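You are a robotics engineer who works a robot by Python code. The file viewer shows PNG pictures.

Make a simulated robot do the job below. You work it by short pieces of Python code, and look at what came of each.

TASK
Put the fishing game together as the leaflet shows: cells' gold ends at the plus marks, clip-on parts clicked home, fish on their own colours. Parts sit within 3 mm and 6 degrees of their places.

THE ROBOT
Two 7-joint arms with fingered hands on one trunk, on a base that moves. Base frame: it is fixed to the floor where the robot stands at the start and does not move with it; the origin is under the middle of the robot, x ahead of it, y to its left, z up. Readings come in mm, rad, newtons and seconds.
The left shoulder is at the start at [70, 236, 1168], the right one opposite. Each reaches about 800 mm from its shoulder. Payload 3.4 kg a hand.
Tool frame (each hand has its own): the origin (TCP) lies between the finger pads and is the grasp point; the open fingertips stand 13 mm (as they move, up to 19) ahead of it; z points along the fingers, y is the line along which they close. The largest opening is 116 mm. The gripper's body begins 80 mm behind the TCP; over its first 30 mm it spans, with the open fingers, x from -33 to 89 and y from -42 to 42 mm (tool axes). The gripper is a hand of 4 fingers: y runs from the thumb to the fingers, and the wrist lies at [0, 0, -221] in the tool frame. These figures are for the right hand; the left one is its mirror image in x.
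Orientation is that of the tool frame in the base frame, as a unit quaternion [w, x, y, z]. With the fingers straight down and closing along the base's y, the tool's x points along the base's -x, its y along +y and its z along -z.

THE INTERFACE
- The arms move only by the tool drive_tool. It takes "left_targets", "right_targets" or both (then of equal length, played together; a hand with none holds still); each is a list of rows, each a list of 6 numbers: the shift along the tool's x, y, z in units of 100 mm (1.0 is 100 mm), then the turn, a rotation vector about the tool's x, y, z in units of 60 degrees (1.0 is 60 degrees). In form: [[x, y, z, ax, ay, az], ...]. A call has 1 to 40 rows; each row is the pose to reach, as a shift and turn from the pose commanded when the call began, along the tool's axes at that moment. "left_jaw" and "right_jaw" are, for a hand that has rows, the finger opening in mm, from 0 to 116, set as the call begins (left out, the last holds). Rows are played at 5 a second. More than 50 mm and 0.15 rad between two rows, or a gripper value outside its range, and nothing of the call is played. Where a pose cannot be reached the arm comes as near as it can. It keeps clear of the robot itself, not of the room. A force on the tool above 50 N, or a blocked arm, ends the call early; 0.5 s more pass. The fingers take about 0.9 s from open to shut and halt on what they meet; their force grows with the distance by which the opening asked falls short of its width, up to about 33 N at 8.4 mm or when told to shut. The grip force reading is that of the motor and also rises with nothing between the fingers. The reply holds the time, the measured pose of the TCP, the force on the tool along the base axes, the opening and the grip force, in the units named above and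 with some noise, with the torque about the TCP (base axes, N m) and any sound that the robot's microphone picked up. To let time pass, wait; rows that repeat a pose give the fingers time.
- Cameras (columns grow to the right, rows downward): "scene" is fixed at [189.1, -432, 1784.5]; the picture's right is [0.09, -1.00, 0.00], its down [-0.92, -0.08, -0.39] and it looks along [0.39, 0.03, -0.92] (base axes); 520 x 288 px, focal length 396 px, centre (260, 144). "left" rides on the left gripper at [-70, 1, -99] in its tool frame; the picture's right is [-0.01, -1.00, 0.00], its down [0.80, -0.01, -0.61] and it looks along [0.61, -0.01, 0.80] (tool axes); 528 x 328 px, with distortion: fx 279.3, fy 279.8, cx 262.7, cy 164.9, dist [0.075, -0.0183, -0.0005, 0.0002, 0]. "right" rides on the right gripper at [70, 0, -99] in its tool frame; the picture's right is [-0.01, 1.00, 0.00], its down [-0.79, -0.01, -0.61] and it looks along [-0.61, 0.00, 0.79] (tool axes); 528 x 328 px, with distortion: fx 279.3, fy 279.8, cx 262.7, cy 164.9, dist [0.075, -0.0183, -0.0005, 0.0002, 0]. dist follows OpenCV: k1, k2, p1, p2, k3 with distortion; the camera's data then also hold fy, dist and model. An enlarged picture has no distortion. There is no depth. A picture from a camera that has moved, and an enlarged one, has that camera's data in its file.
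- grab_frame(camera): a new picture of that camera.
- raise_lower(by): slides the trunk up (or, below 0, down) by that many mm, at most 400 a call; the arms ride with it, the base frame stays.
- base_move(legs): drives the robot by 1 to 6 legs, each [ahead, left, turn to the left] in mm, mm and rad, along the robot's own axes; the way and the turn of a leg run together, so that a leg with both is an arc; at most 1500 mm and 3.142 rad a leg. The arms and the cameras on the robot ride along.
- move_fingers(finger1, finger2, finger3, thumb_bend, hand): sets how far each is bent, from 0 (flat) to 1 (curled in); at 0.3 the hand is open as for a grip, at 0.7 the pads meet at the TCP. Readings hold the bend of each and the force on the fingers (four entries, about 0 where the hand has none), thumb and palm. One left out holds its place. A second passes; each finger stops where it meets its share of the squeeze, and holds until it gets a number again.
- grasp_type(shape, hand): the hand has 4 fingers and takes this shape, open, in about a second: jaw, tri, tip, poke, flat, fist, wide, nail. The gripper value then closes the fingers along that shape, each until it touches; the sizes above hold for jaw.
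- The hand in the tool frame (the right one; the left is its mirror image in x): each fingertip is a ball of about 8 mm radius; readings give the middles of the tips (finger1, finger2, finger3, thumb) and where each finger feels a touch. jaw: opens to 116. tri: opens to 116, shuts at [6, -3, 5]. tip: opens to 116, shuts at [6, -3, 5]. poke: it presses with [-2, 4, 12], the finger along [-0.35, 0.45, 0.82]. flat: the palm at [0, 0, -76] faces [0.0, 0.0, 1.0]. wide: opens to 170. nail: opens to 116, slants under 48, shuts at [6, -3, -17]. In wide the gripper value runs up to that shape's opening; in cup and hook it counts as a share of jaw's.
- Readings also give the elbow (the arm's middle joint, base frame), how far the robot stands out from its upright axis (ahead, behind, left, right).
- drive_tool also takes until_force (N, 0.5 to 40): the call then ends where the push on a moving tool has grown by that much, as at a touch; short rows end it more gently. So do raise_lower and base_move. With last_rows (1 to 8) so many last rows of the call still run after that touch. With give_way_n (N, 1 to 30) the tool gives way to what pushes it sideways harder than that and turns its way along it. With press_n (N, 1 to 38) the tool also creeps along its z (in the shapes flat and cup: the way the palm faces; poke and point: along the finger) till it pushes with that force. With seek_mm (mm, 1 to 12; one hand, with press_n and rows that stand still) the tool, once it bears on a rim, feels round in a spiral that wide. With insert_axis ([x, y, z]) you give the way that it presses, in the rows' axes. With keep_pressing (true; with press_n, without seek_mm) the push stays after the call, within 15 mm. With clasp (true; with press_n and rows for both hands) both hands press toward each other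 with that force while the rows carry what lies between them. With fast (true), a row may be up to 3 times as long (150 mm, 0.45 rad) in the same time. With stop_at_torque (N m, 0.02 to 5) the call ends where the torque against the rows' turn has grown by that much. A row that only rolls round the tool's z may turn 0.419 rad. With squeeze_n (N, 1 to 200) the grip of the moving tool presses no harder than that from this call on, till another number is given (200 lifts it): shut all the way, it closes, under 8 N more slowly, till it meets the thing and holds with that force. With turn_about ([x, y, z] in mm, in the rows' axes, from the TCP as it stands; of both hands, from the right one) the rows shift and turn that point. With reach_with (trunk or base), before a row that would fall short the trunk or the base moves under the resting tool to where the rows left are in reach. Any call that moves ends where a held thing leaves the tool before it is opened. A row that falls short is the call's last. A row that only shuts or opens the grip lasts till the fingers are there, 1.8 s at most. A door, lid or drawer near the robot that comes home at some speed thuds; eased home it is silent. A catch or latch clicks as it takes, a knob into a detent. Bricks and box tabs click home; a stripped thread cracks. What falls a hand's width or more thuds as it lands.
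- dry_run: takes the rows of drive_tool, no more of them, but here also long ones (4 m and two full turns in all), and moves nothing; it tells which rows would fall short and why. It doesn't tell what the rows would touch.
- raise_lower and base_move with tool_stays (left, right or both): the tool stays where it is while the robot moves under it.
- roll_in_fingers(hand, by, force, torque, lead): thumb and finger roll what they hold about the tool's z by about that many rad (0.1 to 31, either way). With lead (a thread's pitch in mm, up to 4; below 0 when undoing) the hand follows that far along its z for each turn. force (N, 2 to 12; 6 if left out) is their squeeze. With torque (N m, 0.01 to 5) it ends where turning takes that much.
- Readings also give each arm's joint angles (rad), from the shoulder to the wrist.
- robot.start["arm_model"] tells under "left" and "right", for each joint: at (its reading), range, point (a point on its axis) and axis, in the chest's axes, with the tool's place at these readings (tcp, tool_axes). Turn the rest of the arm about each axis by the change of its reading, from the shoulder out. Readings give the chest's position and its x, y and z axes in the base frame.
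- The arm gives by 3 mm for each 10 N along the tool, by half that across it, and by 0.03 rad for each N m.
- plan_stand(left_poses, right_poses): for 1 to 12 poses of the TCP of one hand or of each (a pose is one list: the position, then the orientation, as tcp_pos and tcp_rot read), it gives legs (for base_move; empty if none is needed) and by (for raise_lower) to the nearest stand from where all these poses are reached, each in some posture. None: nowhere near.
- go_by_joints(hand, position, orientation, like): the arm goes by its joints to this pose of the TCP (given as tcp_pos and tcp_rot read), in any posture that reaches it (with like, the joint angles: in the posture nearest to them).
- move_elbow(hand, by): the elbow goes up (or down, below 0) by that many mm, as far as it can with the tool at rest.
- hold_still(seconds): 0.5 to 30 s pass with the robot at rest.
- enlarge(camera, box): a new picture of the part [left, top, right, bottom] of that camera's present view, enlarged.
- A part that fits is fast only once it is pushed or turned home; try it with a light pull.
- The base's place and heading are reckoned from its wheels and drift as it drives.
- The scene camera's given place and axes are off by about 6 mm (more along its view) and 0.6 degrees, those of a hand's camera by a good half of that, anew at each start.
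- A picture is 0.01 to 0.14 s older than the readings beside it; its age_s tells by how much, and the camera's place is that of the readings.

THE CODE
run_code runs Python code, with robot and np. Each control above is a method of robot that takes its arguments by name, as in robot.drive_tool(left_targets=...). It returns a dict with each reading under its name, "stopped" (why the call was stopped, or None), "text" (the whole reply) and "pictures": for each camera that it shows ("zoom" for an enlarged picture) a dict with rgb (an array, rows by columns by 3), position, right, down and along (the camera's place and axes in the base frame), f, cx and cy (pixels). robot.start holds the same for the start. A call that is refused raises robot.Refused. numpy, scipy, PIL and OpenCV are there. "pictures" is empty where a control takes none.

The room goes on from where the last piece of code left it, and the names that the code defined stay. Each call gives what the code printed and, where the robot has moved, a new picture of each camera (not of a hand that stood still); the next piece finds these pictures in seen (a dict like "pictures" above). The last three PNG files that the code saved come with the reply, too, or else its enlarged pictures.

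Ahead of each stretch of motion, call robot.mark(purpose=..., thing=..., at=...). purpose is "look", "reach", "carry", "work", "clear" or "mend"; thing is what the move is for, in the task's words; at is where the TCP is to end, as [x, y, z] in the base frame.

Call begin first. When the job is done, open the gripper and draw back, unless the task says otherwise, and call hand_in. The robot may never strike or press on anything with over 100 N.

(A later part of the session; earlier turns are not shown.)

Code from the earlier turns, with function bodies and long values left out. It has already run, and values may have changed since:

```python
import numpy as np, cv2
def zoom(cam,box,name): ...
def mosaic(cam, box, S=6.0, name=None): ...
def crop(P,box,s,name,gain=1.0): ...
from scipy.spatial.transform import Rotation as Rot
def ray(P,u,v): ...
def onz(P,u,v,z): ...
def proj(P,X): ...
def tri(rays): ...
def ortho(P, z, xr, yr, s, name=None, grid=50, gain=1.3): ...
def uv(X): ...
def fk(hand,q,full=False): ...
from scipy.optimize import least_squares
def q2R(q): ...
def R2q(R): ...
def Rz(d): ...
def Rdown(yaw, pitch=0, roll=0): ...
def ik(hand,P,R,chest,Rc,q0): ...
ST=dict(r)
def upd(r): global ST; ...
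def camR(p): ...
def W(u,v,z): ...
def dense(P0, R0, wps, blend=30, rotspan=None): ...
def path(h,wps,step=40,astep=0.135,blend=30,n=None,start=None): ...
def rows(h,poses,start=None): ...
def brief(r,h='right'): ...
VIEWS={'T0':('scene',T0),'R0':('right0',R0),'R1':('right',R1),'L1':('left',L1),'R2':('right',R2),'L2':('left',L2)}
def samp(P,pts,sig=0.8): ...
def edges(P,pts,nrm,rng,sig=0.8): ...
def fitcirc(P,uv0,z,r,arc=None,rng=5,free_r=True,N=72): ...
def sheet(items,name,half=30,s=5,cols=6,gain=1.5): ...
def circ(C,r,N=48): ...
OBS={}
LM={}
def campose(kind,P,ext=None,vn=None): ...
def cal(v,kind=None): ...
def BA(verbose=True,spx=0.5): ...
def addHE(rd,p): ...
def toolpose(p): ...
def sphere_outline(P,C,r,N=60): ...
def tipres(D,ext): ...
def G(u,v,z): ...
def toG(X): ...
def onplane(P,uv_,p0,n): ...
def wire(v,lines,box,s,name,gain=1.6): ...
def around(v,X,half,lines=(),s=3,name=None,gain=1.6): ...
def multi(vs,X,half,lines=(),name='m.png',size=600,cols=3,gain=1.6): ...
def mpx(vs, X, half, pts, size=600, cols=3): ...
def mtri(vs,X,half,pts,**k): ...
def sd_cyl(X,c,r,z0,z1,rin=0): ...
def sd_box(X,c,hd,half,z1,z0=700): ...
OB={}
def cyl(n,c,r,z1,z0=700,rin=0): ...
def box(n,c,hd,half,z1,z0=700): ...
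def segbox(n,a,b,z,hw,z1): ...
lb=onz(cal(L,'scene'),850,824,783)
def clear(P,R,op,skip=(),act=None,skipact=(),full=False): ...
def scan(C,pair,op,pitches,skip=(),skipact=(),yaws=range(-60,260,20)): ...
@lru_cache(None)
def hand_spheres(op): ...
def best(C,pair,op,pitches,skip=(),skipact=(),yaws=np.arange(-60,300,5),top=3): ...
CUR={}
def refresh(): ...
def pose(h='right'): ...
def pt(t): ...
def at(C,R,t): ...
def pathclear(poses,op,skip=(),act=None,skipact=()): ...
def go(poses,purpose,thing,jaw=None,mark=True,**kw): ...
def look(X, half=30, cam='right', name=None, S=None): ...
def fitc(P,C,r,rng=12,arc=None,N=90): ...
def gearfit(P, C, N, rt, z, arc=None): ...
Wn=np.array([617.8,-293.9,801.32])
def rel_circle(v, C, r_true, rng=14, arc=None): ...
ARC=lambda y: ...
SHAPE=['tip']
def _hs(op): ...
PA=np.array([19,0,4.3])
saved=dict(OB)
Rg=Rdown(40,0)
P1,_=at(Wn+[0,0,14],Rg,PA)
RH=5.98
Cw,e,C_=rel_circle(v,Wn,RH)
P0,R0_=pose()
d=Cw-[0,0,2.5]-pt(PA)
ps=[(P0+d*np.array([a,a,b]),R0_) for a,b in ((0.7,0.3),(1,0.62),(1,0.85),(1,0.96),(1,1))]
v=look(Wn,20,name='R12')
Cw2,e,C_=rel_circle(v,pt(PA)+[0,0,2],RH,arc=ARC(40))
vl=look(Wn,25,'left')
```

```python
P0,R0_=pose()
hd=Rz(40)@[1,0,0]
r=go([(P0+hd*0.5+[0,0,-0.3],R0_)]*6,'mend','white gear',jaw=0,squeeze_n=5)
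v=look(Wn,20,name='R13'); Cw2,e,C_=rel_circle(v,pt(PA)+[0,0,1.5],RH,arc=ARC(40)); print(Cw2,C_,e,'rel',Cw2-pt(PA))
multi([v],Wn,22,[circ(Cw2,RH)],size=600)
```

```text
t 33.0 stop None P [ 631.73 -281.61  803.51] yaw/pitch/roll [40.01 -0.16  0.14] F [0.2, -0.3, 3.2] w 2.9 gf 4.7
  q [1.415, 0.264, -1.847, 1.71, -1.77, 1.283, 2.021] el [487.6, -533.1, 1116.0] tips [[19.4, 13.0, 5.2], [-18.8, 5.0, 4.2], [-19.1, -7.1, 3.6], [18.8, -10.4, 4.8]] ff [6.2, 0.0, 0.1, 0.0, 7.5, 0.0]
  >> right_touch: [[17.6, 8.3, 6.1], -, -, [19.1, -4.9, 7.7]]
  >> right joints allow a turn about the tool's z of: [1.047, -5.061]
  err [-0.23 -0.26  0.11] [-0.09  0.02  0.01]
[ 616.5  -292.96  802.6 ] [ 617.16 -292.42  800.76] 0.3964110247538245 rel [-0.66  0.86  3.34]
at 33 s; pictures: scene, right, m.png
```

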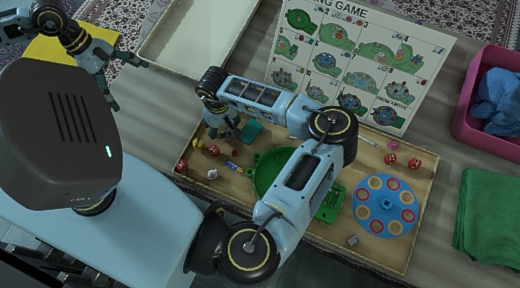

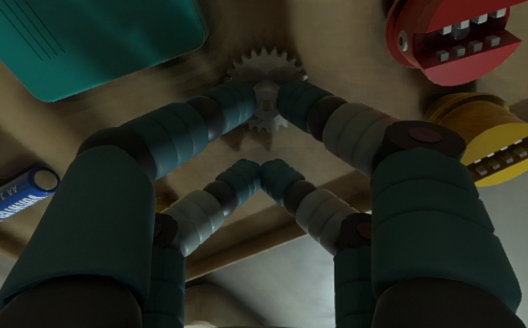

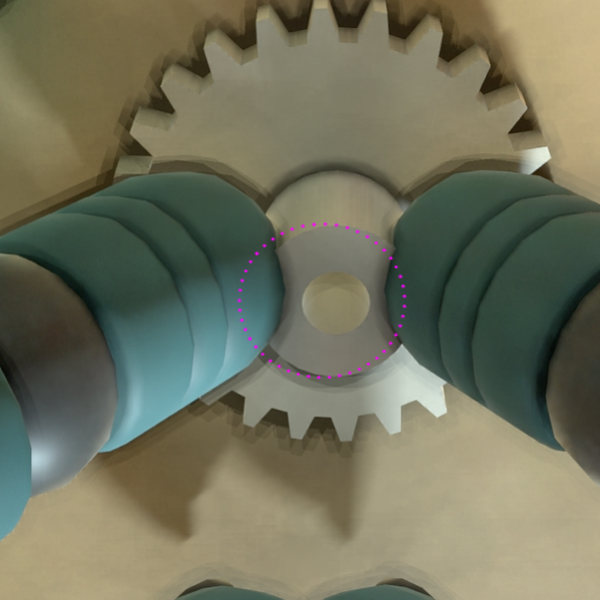

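```python
P0,R0_=pose()
r=go([(P0+[0,0,z],R0_) for z in (2,6,8)],'carry','white gear')
v=look(Wn+[0,0,8],20,name='R14')
vl=look(Wn,25,'left')
multi([v,vl],Wn+[0,0,7],22,[],size=600,gain=2)
```

```text
t 34.1 stop None P [ 631.88 -281.31  810.68] yaw/pitch/roll [39.96 -0.1   0.2 ] F [0.3, 0.9, 0.6] w 2.7 gf 4.6
  q [1.426, 0.267, -1.838, 1.724, -1.761, 1.293, 2.026] el [485.6, -539.6, 1121.0] tips [[19.4, 13.0, 5.2], [-18.8, 5.0, 4.2], [-19.1, -7.1, 3.6], [18.8, -10.4, 4.8]] ff [5.1, 0.1, 0.0, 0.0, 5.3, 0.1]
  >> right_touch: [[18.3, 8.1, 5.1], -, -, [19.2, -4.7, 5.4]]
  >> right joints allow a turn about the tool's z of: [1.047, -5.061]
  err [ 0.15  0.3  -0.83] [ 0.09 -0.   -0.05]
at 34 s; pictures: scene, right, m.png
```

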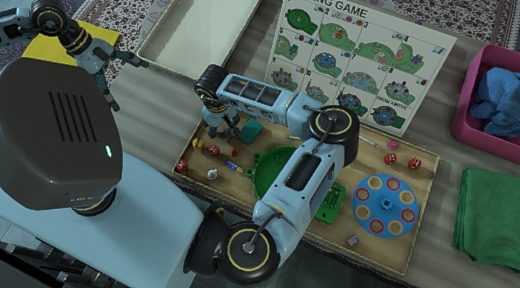

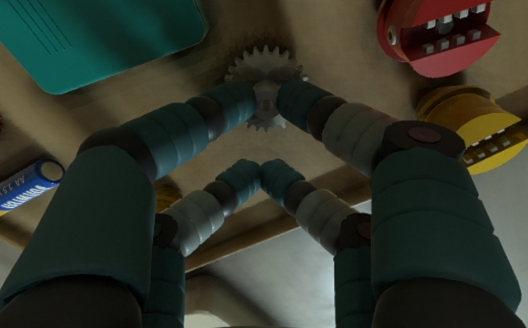

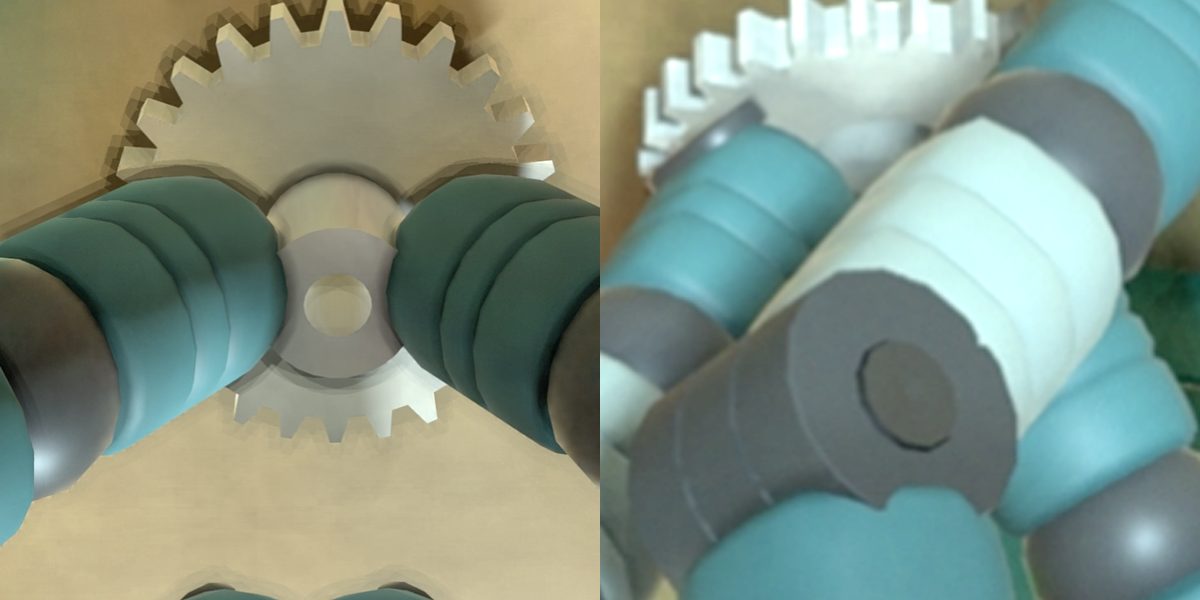

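```python
P0,R0_=pose()
(P,q),=mpx([v],Wn+[0,0,7],22,[(338,305)],size=600)
c,r_,e,C=fitcirc(v,q,pt(PA)[2]+1.3,2.4,rng=6); hub_t=R0_.T@(C-P0); print(hub_t,r_,e)
for k in ('white','whitehub'): OB.pop(k,None)
Rp=Rdown(90,0)
tgt=LM['pin1']+[0,0,15+6]
ps=path('right',[(P0+[0,0,40],R0_),at(tgt+[0,0,26],Rp,hub_t),at(tgt,Rp,hub_t)],step=32,blend=[26,20])
print(len(ps),pathclear(ps,(8,0)),[toG(P+R@hub_t).round(0).tolist() for P,R in ps])
r=go(ps,'carry','white gear')
v=look(LM['pin1']+[0,0,10],36,name='R15')
vl=look(LM['pin1'],30,'left',name='L10')
H=pt(hub_t)
around(v,LM['pin1']+[0,0,10],34,[circ(H,2.4),[LM[k] for k in ('pin1','pin2','pin3','spin')]],1000,'m2.png',2.2)
around(vl,LM['pin1']+[0,0,5],28,[circ(H,5.95),[LM[k] for k in ('pin1','pin2','pin3','spin')]],800,'m.png');
```

```text
[18.17  2.1   3.01] 2.492495527001715 0.1328945482037434
10 (10.5, 'spin3', 'Bf') [[51.0, 205.0, 823.0], [51.0, 190.0, 846.0], [50.0, 160.0, 849.0], [50.0, 128.0, 849.0], [49.0, 97.0, 850.0], [49.0, 65.0, 850.0], [48.0, 34.0, 851.0], [48.0, 6.0, 850.0], [47.0, -4.0, 835.0], [47.0, -4.0, 826.0]]
t 37.4 stop None P [ 544.29 -469.44  825.04] yaw/pitch/roll [89.54 -0.13 -0.2 ] F [0.0, -0.1, 0.4] w 2.6 gf 5.4
  q [1.581, 1.012, -1.991, 2.175, -1.813, 1.23, 0.86] el [336.3, -664.5, 1156.6] tips [[19.4, 13.0, 5.2], [-18.8, 5.0, 4.2], [-19.1, -7.1, 3.6], [18.5, -9.5, 5.3]] ff [4.9, 0.0, 0.0, 0.1, 4.8, 0.0]
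  >> right_touch: [[19.0, 6.4, 5.3], -, -, [19.0, -4.2, 4.5]]
  >> right joints allow a turn about the tool's z of: [2.094, -3.84]
  err [-1.51 -0.16 -3.76] [-0.13 -0.19 -0.46]
at 37 s; pictures: scene, right, m2.png, m.png
```

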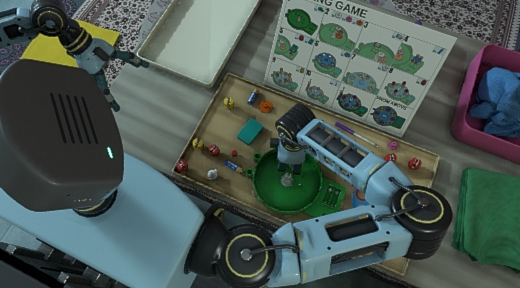

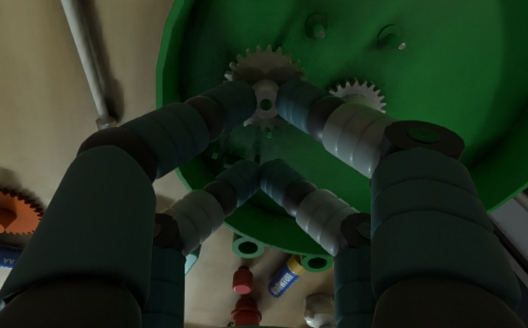

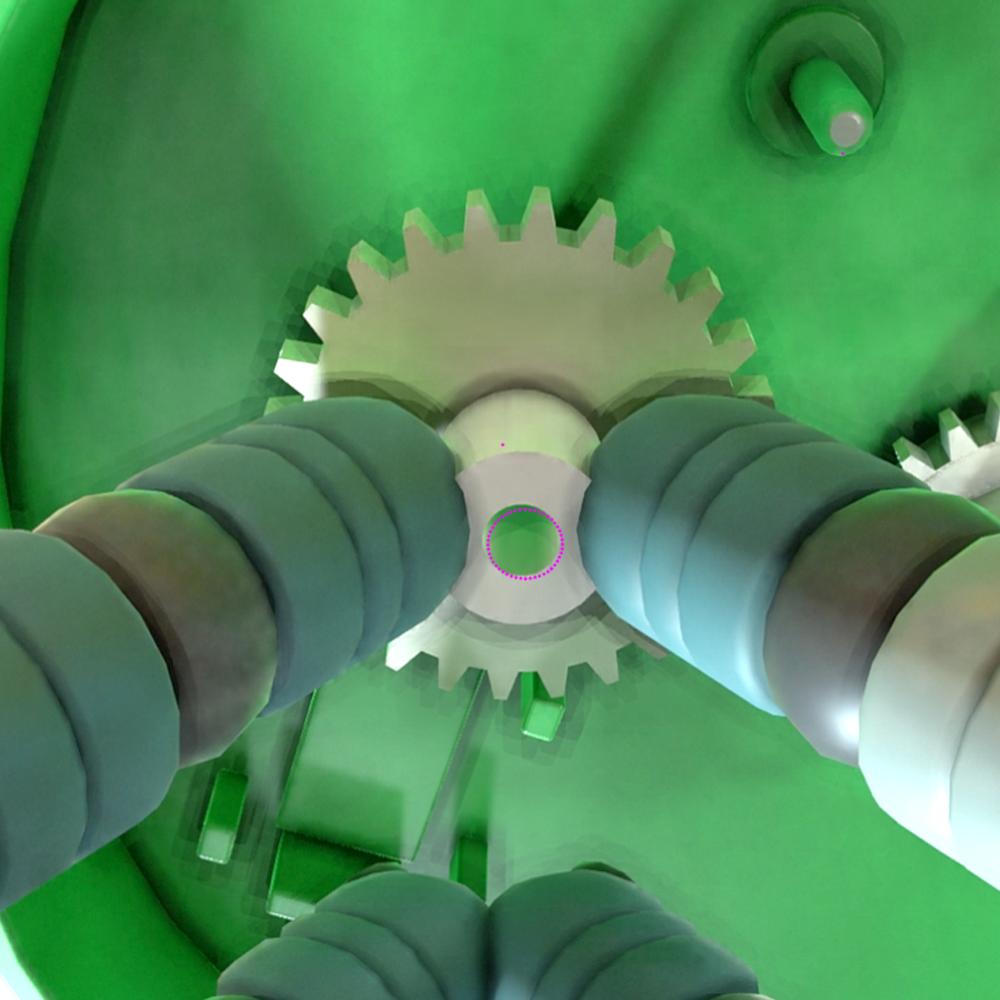

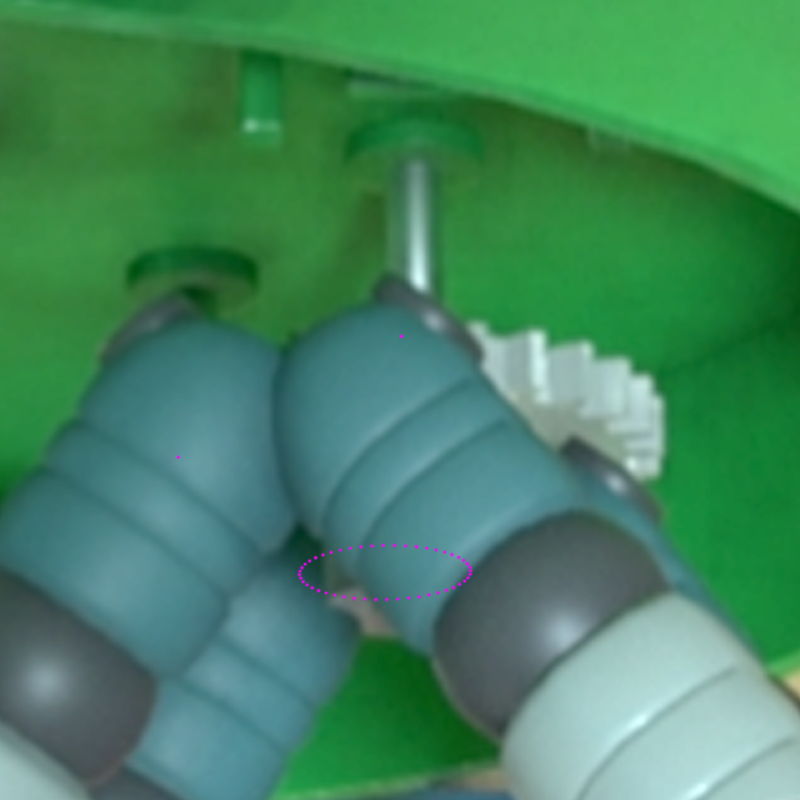

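```python
R15=mosaic('right',[180,0,440,290],5); VIEWS['R15']=('right',R15); v=cal('R15')
items=[]
for k,rr in (('hold1',6.4),('hold2',6.4)):
    C,r_,e=fitc(v,LM[k],rr,rng=16); print(k,C-LM[k],r_,e); items.append((k,v,proj(v,C),proj(v,circ(C,r_)))); OBS[(k,'R15')]=proj(v,C)
for k in ('pin2','pin3'):
    C,r_,e=fitc(v,LM[k]+[0,-1.7,0],1.2,rng=8); print(k,C-LM[k],r_,e); items.append((k,v,proj(v,C),proj(v,circ(C,r_,20)))); OBS[(k,'R15')]=proj(v,C)
    Cb=C*[1,1,0]+[0,0,790]; items.append((k+'boss',v,proj(v,Cb),proj(v,circ(Cb,4.8))))
sheet(items,'s.png',half=70,s=4,cols=3,gain=2.2)
```

```text
hold1 [-0.19 -2.83  0.  ] 6.2802172405337044 0.031121254157923675
hold2 [ 0.4  -3.09  0.  ] 6.28628219578231 0.19924135784602715
pin2 [-0.12 -1.46  0.  ] 1.0946647850031865 0.06953960027117347
pin3 [ 0.4 -1.4  0. ] 1.0928136417666168 0.2179316510847053
at 37 s; pictures: s.png
```

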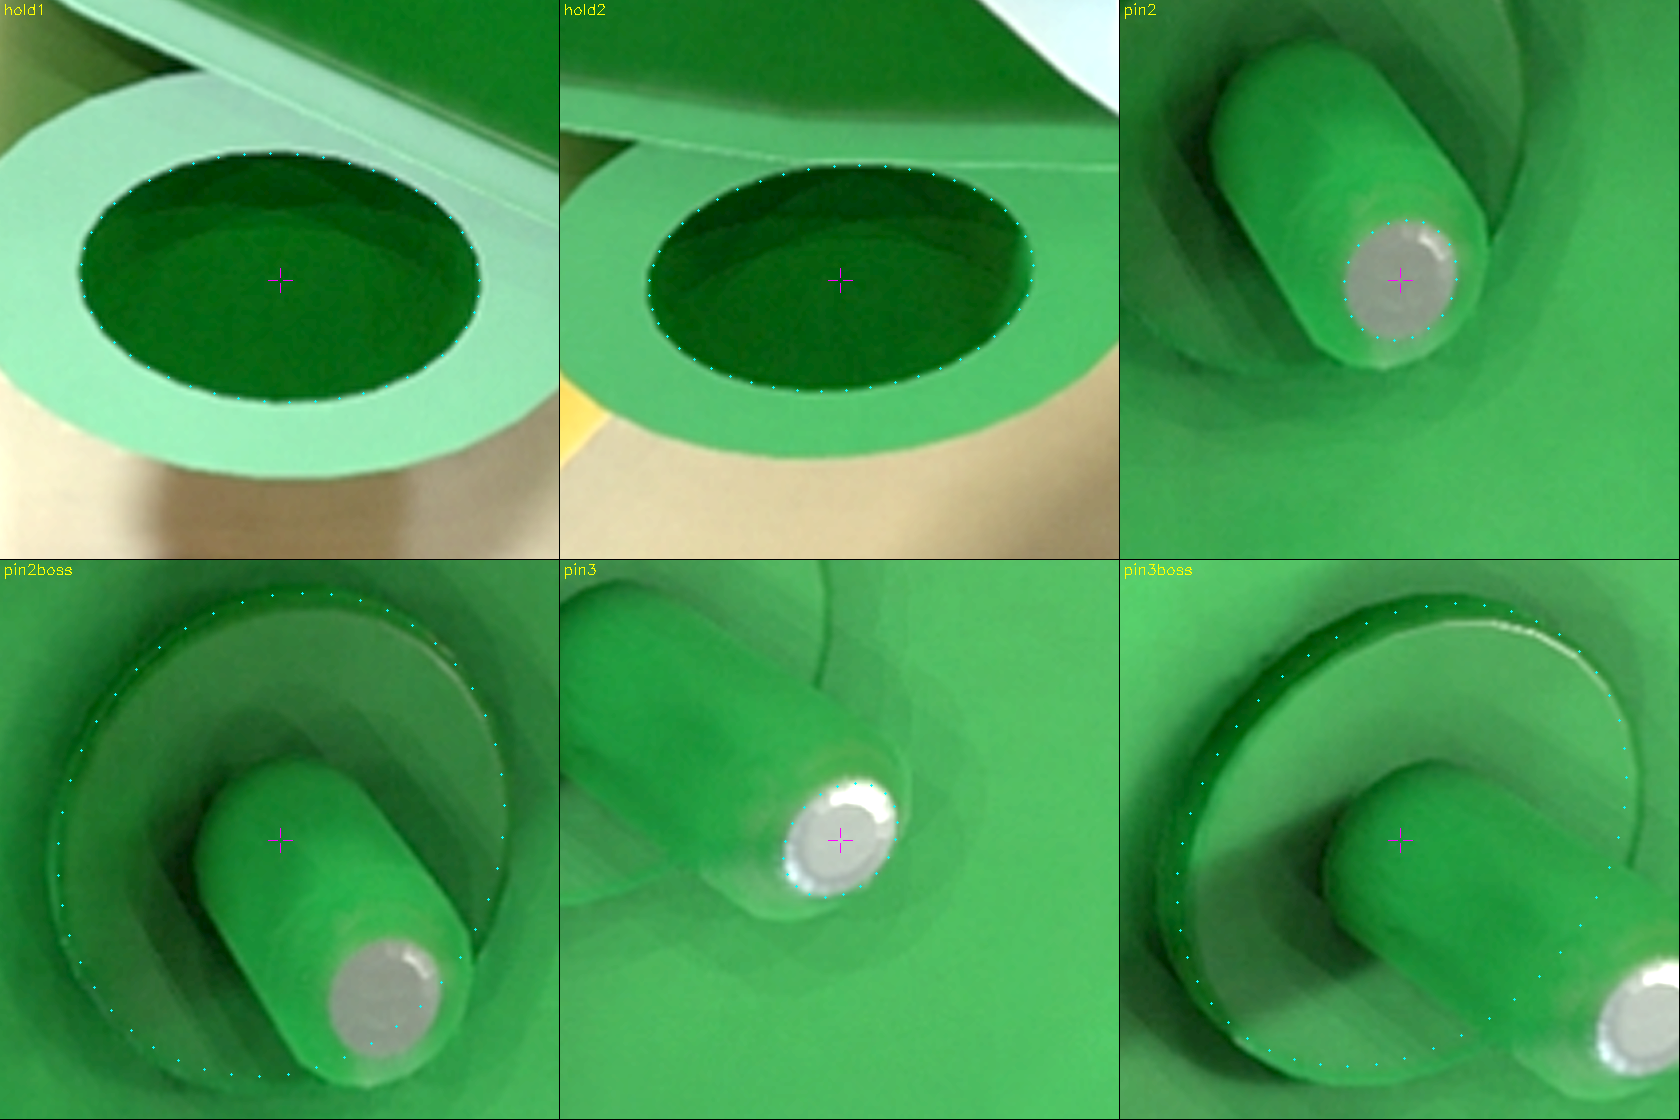

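```python
def reloc(v,obs,st=1.5,sr=3.0,spx=0.08):
    # obs: list of (X, uv); returns corrected view
    C0=np.array(v['position']); R0=np.array([v['right'],v['down'],v['along']]).T
    X=np.array([o[0] for o in obs]); Q=np.array([o[1] for o in obs])
    def mk(x):
        R=Rot.from_rotvec(x[3:]/1000).as_matrix()@R0; P=dict(v); P.update(position=C0+x[:3],right=R[:,0],down=R[:,1],along=R[:,2]); return P
    sg=(spx*v['f']/np.linalg.norm(X-C0,axis=1))[:,None]
    so=least_squares(lambda x:np.r_[((proj(mk(x),X)-Q)/sg).ravel(),x[:3]/st,x[3:]/sr],np.zeros(6))
    print('reloc',so.x,'res(sig)',so.fun[:-6])
    return mk(so.x)
def edgefit(v,model,x0,prior=None,rngs=(8,5,3,2),gmin=2.0,sig=0.8):
    # model(x)->(points Nx3, tangents Nx3)
    x=np.array(x0,float)
    for rg in rngs:
        X,T=model(x); p=proj(v,X); t=proj(v,X+0.01*T)-p; t/=np.linalg.norm(t,axis=1)[:,None]; n=np.stack([t[:,1],-t[:,0]],-1)
        s,g=edges(v,p,n,rg,sig); q=p+s[:,None]*n; w=np.sqrt(np.clip(g/np.median(g),0,1.2))*(g>gmin)
        f=lambda y:np.r_[w*np.sum((proj(v,model(y)[0])-q)*n,1),[] if prior is None else prior(y)]
        so=least_squares(f,x,loss='soft_l1',f_scale=0.3,x_scale='jac'); x=so.x
    return x,np.median(np.abs(so.fun[:len(X)]))
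def visible(v,X,pad=0.8,cam_pose=None):
    # drops points hidden by the hand's own fingers (from the tips as read)
    P,R=pose(); S=[]
    for t in ST['right_fingertips']:
        t=np.array(t); sg=1 if len(S)<2*14 else -1; y=sg*t[1]; k=(y-24)/42
        ch=np.array([[y,4.3,8.2],[32.3+k*33,-13,9.3],[47.5+k*15,-39,12]])
        for j in range(2):
            for s in np.linspace(0,1,7): a=ch[j]*(1-s)+ch[j+1]*s; S.append([19*np.sign(t[0]),sg*a[0],a[1],a[2]])
    S=np.array(S); Cc=cal(CUR['p'],'right'); C=S[:,:3]@R.T+P-Cc['position']+v['position']
    D=X-v['position']; Ld=np.linalg.norm(D,axis=1); D=D/Ld[:,None]; E=C-v['position']
    al=D@E.T; dist=np.sqrt(np.maximum((E**2).sum(1)[None]-al**2,0))
    return ~((dist<S[:,3]+pad)&(al<Ld[:,None]+6)).any(1)
def gear_local(N,rt):
    pts=[];tg=[]; rr=rt-2.8
    for i in range(N):
        a=2*np.pi*i/N; e=np.array([np.cos(a),np.sin(a),0]); t=np.array([-np.sin(a),np.cos(a),0])
        for sg in (1,-1):
            A=e*rt+t*sg*0.43; B=e*rr+t*sg*1.27
            for s in (0.3,0.55): pts.append(A+(B-A)*s-[0,0,11]); tg.append((B-A)/np.linalg.norm(B-A))
        pts.append(e*rt-[0,0,11]); tg.append(t)
        a+=np.pi/N; pts.append(np.array([np.cos(a),np.sin(a),0])*rr-[0,0,11]); tg.append(np.array([-np.sin(a),np.cos(a),0]))
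    for r_,n in ((2.49,40),(RH,60)):
        for a in np.linspace(0,2*np.pi,n,endpoint=False): pts.append([r_*np.cos(a),r_*np.sin(a),0]); tg.append([-np.sin(a),np.cos(a),0])
    return np.array(pts),np.array(tg)
def gearpose(v,C0,N,rt,name=None,tilt=3.0,mask=True):
    Lp,Lt=gear_local(N,rt)
    def Rm(x): return Rot.from_rotvec([np.radians(x[3]),np.radians(x[4]),0]).as_matrix()@Rz(x[5])
    bestp=None
    for ph in np.arange(0,360/N,360/N/16):
        X=Lp@Rz(ph).T+C0; m=visible(v,X) if mask else np.ones(len(X),bool); m[-100:]=False
        p=proj(v,X[m]); t=proj(v,X[m]+0.01*Lt[m]@Rz(ph).T)-p; t/=np.linalg.norm(t,axis=1)[:,None]
        s,g=edges(v,p,np.stack([t[:,1],-t[:,0]],-1),4,1.5); sc=g.mean()
        if bestp is None or sc>bestp[0]: bestp=(sc,ph)
    ph=bestp[1]; m=visible(v,Lp@Rz(ph).T+C0) if mask else np.ones(len(Lp),bool)
    mod=lambda x:(Lp[m]@Rm(x).T+x[:3],Lt[m]@Rm(x).T)
    x,e=edgefit(v,mod,np.r_[C0,0,0,ph],lambda y:y[3:5]/tilt*0.3)
    if name: around(v,x[:3]-[0,0,8],rt+3,[mod(x)[0]],800,name,2)
    return x[:3],Rm(x),x,e
vr=reloc(v,[(LM[k],OBS[(k,'R15')]) for k in ('hold1','hold2','pin2','pin3')])
dv=vr['position']-v['position']
C,r_,e=fitc(vr,pt(hub_t)+dv,2.49,rng=10); print(C,r_)
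Cg,Rg_,x,e=gearpose(vr,C,26,17.5,'m.png'); print(x,e)
bot=Cg+Rg_@[0,0,-15]; print('bottom-pin',bot-LM['pin1'])
```

```text
reloc [ 0.63  1.26  1.43 -0.93  2.06  2.42] res(sig) [-0.11 -0.42  0.15  0.18 -0.75  0.65  0.64 -0.34]
[ 542.63 -486.72  823.49] 2.4515776584991498
[ 542.51 -488.02  826.37    0.67   -1.07    1.81] 0.6283492554440895
bottom-pin [-0.91 -0.4   6.58]
at 37 s; pictures: m.png
```

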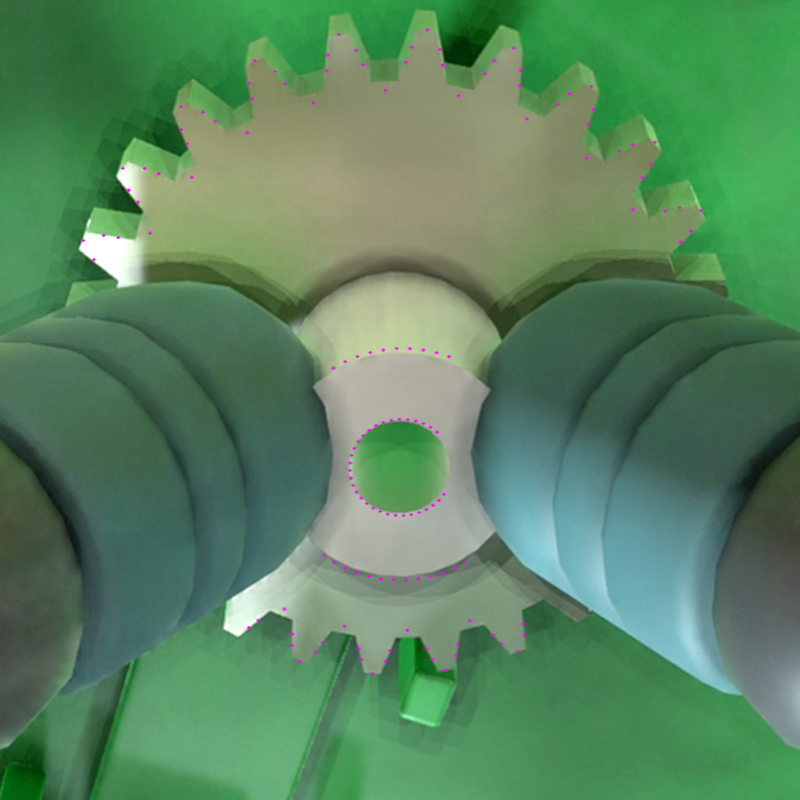

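```python
GP=dict(dr=2.6,wt=0.43,wr=1.25,h=11.0,rh=2.45)
def gear_local(N,rt,g=None):
    g=g or GP; pts=[];tg=[]; rr=rt-g['dr']; H=np.array([0,0,g['h']])
    for i in range(N):
        a=2*np.pi*i/N; e=np.array([np.cos(a),np.sin(a),0]); t=np.array([-np.sin(a),np.cos(a),0])
        for sg in (1,-1):
            A=e*rt+t*sg*g['wt']; B=e*rr+t*sg*g['wr']
            for s in (0.25,0.65): pts.append(A+(B-A)*s-H); tg.append((B-A)/np.linalg.norm(B-A))
        pts.append(e*rt-H); tg.append(t)
        a+=np.pi/N; pts.append(np.array([np.cos(a),np.sin(a),0])*rr-H); tg.append(np.array([-np.sin(a),np.cos(a),0]))
    for r_,n in ((g['rh'],40),(RH,60)):
        for a in np.linspace(0,2*np.pi,n,endpoint=False): pts.append([r_*np.cos(a),r_*np.sin(a),0]); tg.append([-np.sin(a),np.cos(a),0])
    return np.array(pts),np.array(tg)
for n,C0 in (('R7',Wn),('R2',LM['white']),('R11',Cw)):
    vv=cal(n); C0,_,_=rel_circle(vv,C0,RH)
    c0,_,x,e=gearpose(vv,C0,26,17.8,None,tilt=0.01,mask=False)
    Lp,_=gear_local(26,17.8); ang=np.degrees(np.arctan2(*(Lp@Rz(x[5]).T)[:,[1,0]].T)); hd0={'R7':50,'R2':40,'R11':40}[n]
    m=(np.abs(np.cos(np.radians(ang-hd0)))>0.72)|(np.arange(len(Lp))>=len(Lp)-100)|(n=='R2')
    def mod(y):
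        a,b=gear_local(26,y[4],dict(dr=y[5],wt=y[6],wr=y[7],h=y[8],rh=y[9])); return a[m]@Rz(y[3]).T+y[:3],b[m]@Rz(y[3]).T
    y,e=edgefit(vv,mod,np.r_[C0,x[5],17.8,2.6,.43,1.25,11,2.45],rngs=(5,3,2,2)); print(n,y,e)
```

```text
R7 [ 617.86 -293.84  801.26    0.35   17.97    2.37    0.49    1.2    10.85    2.45] 0.2318913837233775
R2 [ 626.78 -272.43  801.24   13.27   18.      2.39    0.53    1.21   10.95    2.4 ] 0.17403718140841304
R11 [ 617.51 -292.09  800.58    1.72   18.01    2.41    0.51    1.18   10.84    2.48] 0.17285292508944516
at 37 s; pictures: none, as the robot has not moved
```

```python
GP.update(dr=2.4,wt=0.5,wr=1.2,h=10.95,rh=2.46)
Cg,Rg_,x,e=gearpose(vr,C,26,18.0,'m.png'); print(x,e)
bot=Cg+Rg_@[0,0,-15]; print('bottom-pin',bot-LM['pin1']); P0,R0_=pose(); print('hub in tool',R0_.T@(Cg-dv-P0))
```

```text
[ 542.62 -486.71  823.47    0.11   -0.59    1.86] 0.17962286673812025
bottom-pin [-0.93  0.77  3.68]
hub in tool [18.54  2.16  3.03]
at 37 s; pictures: m.png
```

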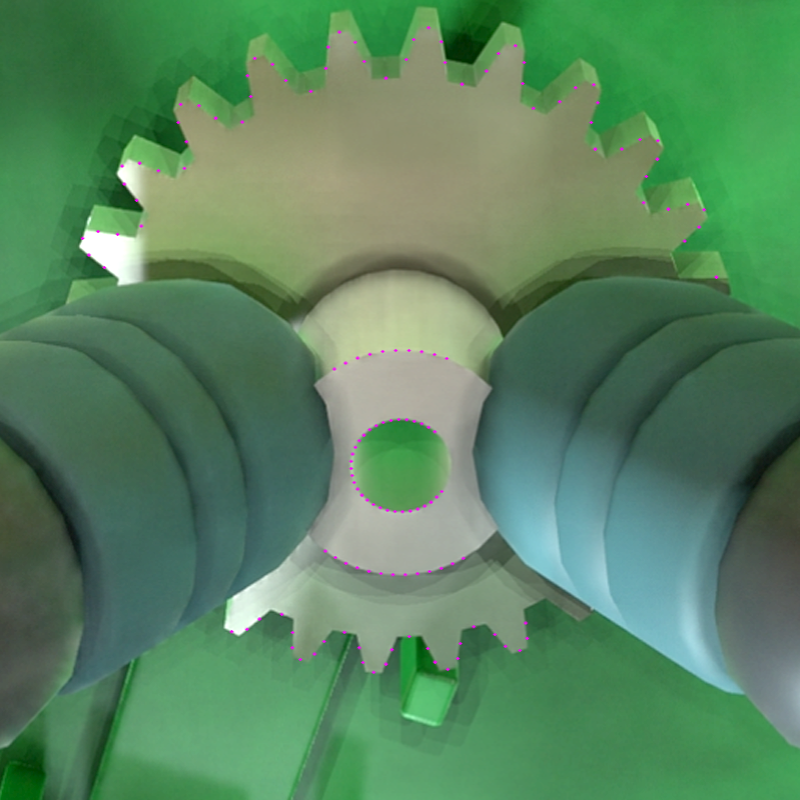

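```python
d=LM['pin1']-bot
ps=[(P0+np.array([d[0],d[1],z]),R0_) for z in (-0.8,-2.5,-5,-8,-11,-12.7)]
print([clear(P+dv,R,(8,0),('pin1',)) for P,R in ps[-3:]],clear(ps[-1][0]+dv,R0_,(14,14),('pin1',),full=True))
r=go(ps,'carry','white gear',until_force=4)
def shot(X,half,marks=(),size=700,gain=2,name='m.png',left=True):
    v=look(X,half*1.05); vs=[v]
    if left: vs.append(look(X,half*1.05,'left'))
    multi(vs,X,half,marks,size=size,gain=gain,name=name); return vs
vs=shot(LM['pin1'],30)
```

```text
[(5.8, 'spin2', 'Bf'), (4.5, 'spin2', 'Bf'), (2.9, 'cradle', 'Bt')] [(2.1, 'spin2', 'Bf'), (3.0, 'cradle', 'Bt'), (4.2, 'spin3', 'Bf'), (7.0, 'wall', 'At')]
t 39.0 stop None P [ 545.5  -468.83  813.51] yaw/pitch/roll [89.69 -0.08 -0.24] F [-0.3, -0.4, -0.4] w 2.6 gf 5.5
  q [1.555, 0.997, -2.0, 2.149, -1.838, 1.208, 0.864] el [336.7, -661.7, 1150.7] tips [[19.4, 13.0, 5.2], [-18.8, 5.0, 4.2], [-19.1, -7.1, 3.6], [18.5, -9.5, 5.3]] ff [5.2, 0.0, 0.0, 0.1, 5.0, 0.1]
  >> right_touch: [[19.3, 6.5, 5.8], -, -, [19.1, -4.7, 4.2]]
  >> right joints allow a turn about the tool's z of: [2.094, -3.84]
  err [0.28 1.37 1.17] [ 0.06 -0.05  0.14]
at 39 s; pictures: scene, right, m.png
```

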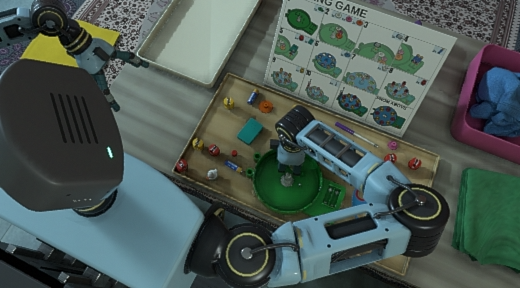

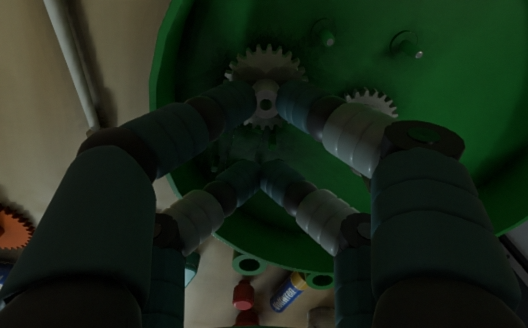

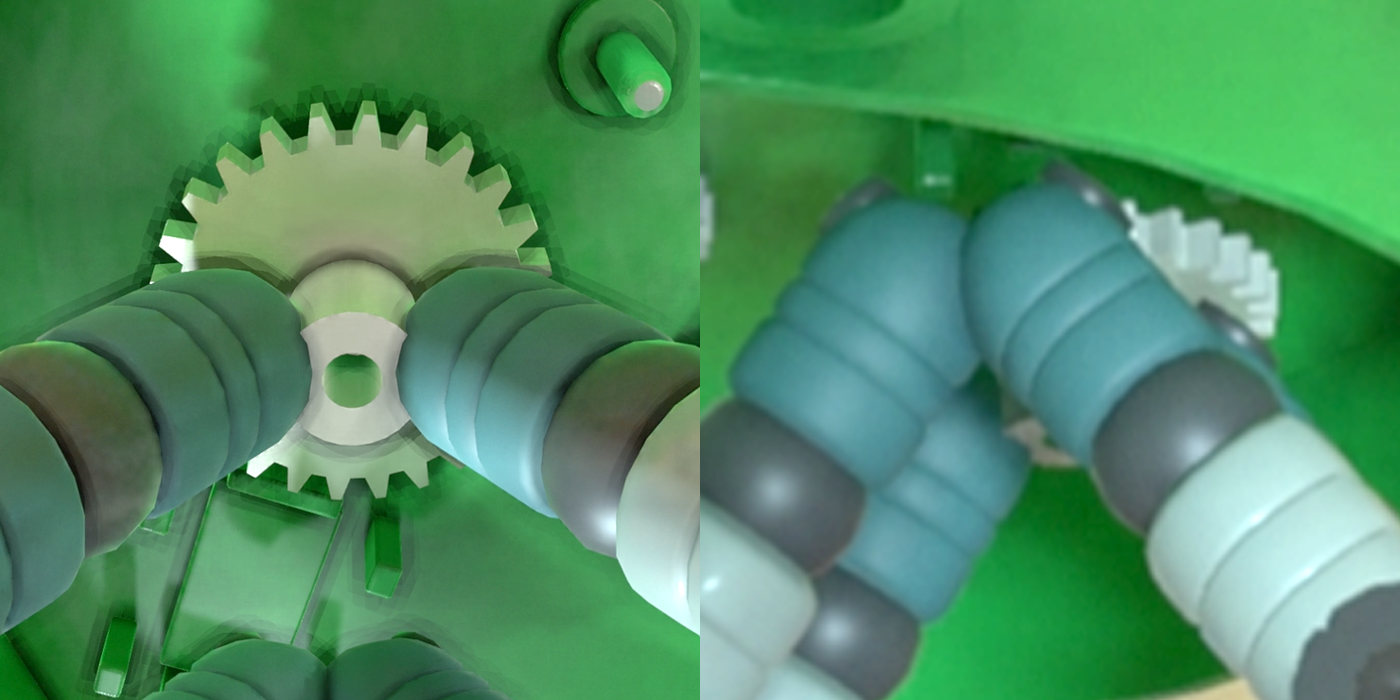

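```python
P0,R0_=pose()
r=go([(P0+[0,0,z],R0_) for z in (-2,-3.8,-5.2)],'carry','white gear',until_force=3)
vs=shot(LM['pin1'],30)
```

```text
t 40.1 stop None P [ 546.23 -470.2   809.01] yaw/pitch/roll [89.65  0.   -0.23] F [-0.5, 0.3, 0.2] w 2.6 gf 5.2
  q [1.543, 0.991, -2.004, 2.14, -1.85, 1.196, 0.864] el [342.4, -665.1, 1150.2] tips [[19.4, 13.0, 5.2], [-18.8, 5.0, 4.2], [-19.1, -7.1, 3.6], [18.5, -9.5, 5.3]] ff [5.2, 0.1, 0.1, 0.0, 4.9, 0.0]
  >> right_touch: [[19.1, 7.2, 4.5], -, -, [18.8, -4.0, 5.4]]
  >> right joints allow a turn about the tool's z of: [2.094, -3.84]
  err [ 0.72 -1.36  0.7 ] [ 0.08  0.01 -0.03]
at 40 s; pictures: scene, right, m.png
```

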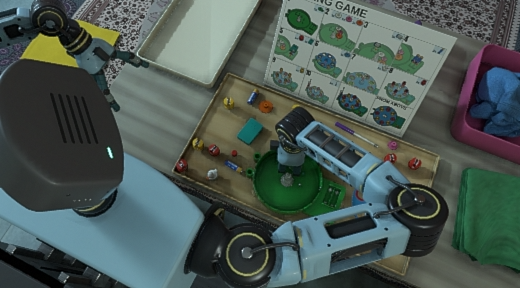

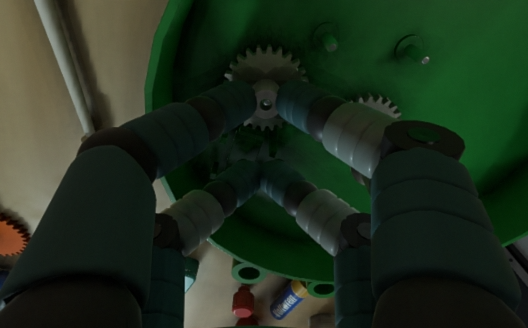

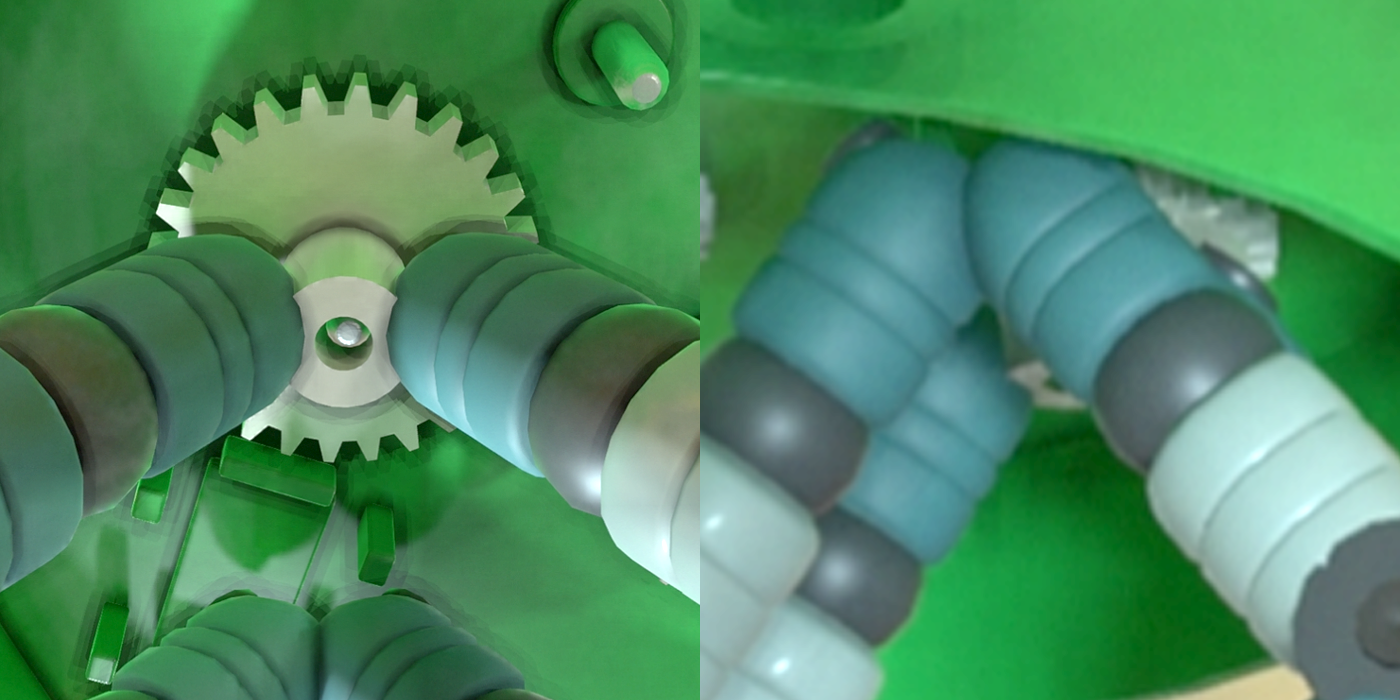

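```python
PA=np.array([19,0,4.7]); PB=np.array([-19,0,4.7])
cyl('Pwhite',LM['pin1'],18,795.3); cyl('Pwhitehub',LM['pin1'],6,806.3)
for g,n,Ns,rts in (('pink','R1',range(17,25),14.2),('orange','R2',range(27,35),20.7)):
    vv=cal(n); print(g,[(N,round(float(np.abs(gearfit(vv,LM[g],N,rts,790.3)).sum()),1)) for N in Ns])
scan(LM['pink']-[0,0,2.5],'B',18,(-20,-25,-30,-35,-40),skip=('pinkhub',),skipact=('pink','floor'),yaws=range(140,190,5))
for p in (-25,-30,-35):
    R=Rdown(160,p); print(clear(*at(LM['pink']-[0,0,2.5],R,PB),18,('pinkhub',),'B',('pink','floor'),True))
for dz in (0,4):
    best(LM['pin2']*[1,1,0]+[0,0,803.8+dz],'B',14,(-25,-30,-35),skip=('pin2',),skipact=('bowlfloor','spingear'),top=4)
multi(['T0','R1'],LM['pink'],45,[],size=700,name='m.png')
print(toG(lb))
```

```text
pink [(17, 2.3), (18, 3.8), (19, 15.1), (20, 25.4), (21, 8.7), (22, 2.1), (23, 2.2), (24, 2.5)]
orange [(27, 2.8), (28, 3.1), (29, 6.1), (30, 18.7), (31, 39.1), (32, 12.2), (33, 5.7), (34, 5.6)]
       140   145   150   155   160   165   170   175   180   185
B-20  -0.3   1.1   2.5   4.0   5.5   4.4   3.0   1.5   0.1  -1.3
B-25  -0.3   1.1   2.6   4.0   5.5   4.5   3.0   1.5   0.1  -1.3
B-30  -0.3   1.1   2.5   4.0   4.2   4.5   2.9   1.5   0.1  -1.2
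B-35  -0.7   0.7   2.1   2.3   1.7   1.8   2.6   1.1  -0.3  -1.5
B-40  -1.0   0.4   1.8   0.3  -0.8  -1.1  -0.7   0.6  -0.6  -1.8
[(5.5, 'rim1', 'Bt'), (6.7, 'rf4', 'Bf'), (8.7, 'leaflet', 'At'), (11.7, 'rodB', 'Bt')]
[(4.2, 'rf4', 'Bf'), (5.5, 'rim1', 'Bt'), (10.9, 'rodB', 'Bt'), (11.4, 'leaflet', 'At')]
[(1.7, 'rf4', 'Bf'), (5.2, 'rim1', 'Bt'), (10.0, 'rodB', 'Bt'), (14.3, 'leaflet', 'At')]
B -25 [(215, 1.5, 'spin1', 'Bf'), (20, 1.3, 'spin3', 'Af'), (110, -1.9, 'wall', 'At'), (80, -2.0, 'wall', 'At')]
B -30 [(85, 1.0, 'wall', 'At'), (25, 0.4, 'spin1', 'Bf'), (215, 0.1, 'spin3', 'Af'), (155, -0.8, 'Pwhite', 'Bt')]
B -35 [(90, 1.1, 'Pwhite', 'Bt'), (210, 0.7, 'spin3', 'Af'), (25, 0.3, 'spin3', 'Af'), (-60, -0.7, 'Pwhite', 'Bt')]
B -25 [(20, 2.9, 'spin2', 'Bf'), (215, 2.4, 'spin2', 'Bf'), (80, 1.4, 'wall', 'At'), (155, 1.4, 'wall', 'At')]
B -30 [(85, 3.4, 'wall', 'At'), (95, 3.3, 'wall', 'At'), (215, 2.7, 'spin3', 'Af'), (150, 2.6, 'Pwhitehub', 'Bt')]
B -35 [(90, 3.9, 'Pwhitehub', 'Bt'), (150, 2.7, 'Pwhitehub', 'Bt'), (25, 2.4, 'spin1', 'Bf'), (210, 2.1, 'spin1', 'Bf')]
[ 250.47 -239.84  783.  ]
at 40 s; pictures: m.png
```

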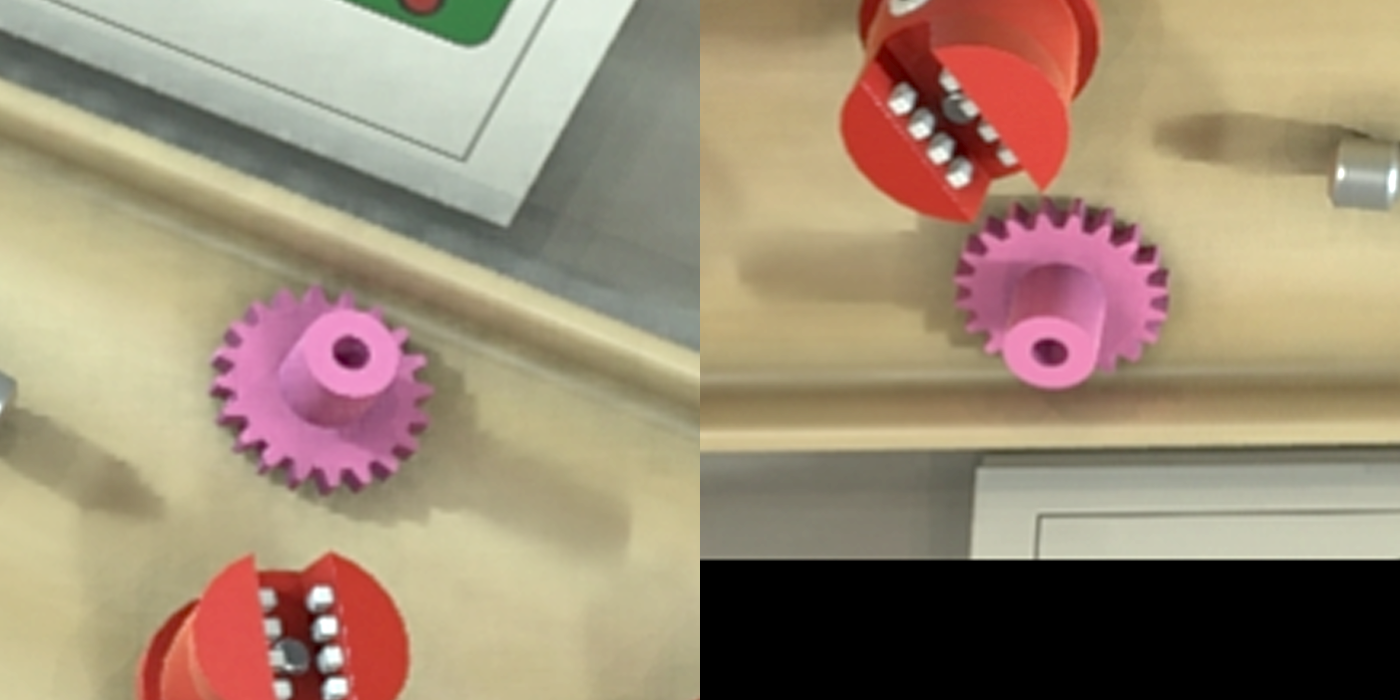

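```python
P0,R0_=pose()
r=go([(P0+[0,0,z],R0_) for z in (0,3,14,32,46,52)],'clear','white gear',jaw=14)
v=look(LM['pin1'],55,name='R16'); vl=look(LM['pin1'],25,'left')
multi([v,vl],LM['pin1'],26,[circ(LM['pin1']+[0,0,1.4],RH)],size=700)
```

```text
t 42.4 stop None P [ 545.54 -468.14  861.01] yaw/pitch/roll [89.61 -0.08 -0.33] F [0.1, 0.8, -0.3] w 13.4 gf 0.0
  q [1.63, 1.037, -1.939, 2.21, -1.745, 1.297, 0.85] el [330.4, -665.8, 1170.4] tips [[18.7, 15.2, 5.7], [-18.4, 14.9, 3.7], [-19.3, -15.2, 5.3], [18.3, -14.9, 5.0]] ff [0.1, 0.0, 0.1, 0.0, 0.0, 0.1]
  >> right joints allow a turn about the tool's z of: [2.094, -3.84]
  err [-0.69  2.06  0.  ] [-0.08 -0.09 -0.05]
at 42 s; pictures: scene, right, m.png
```

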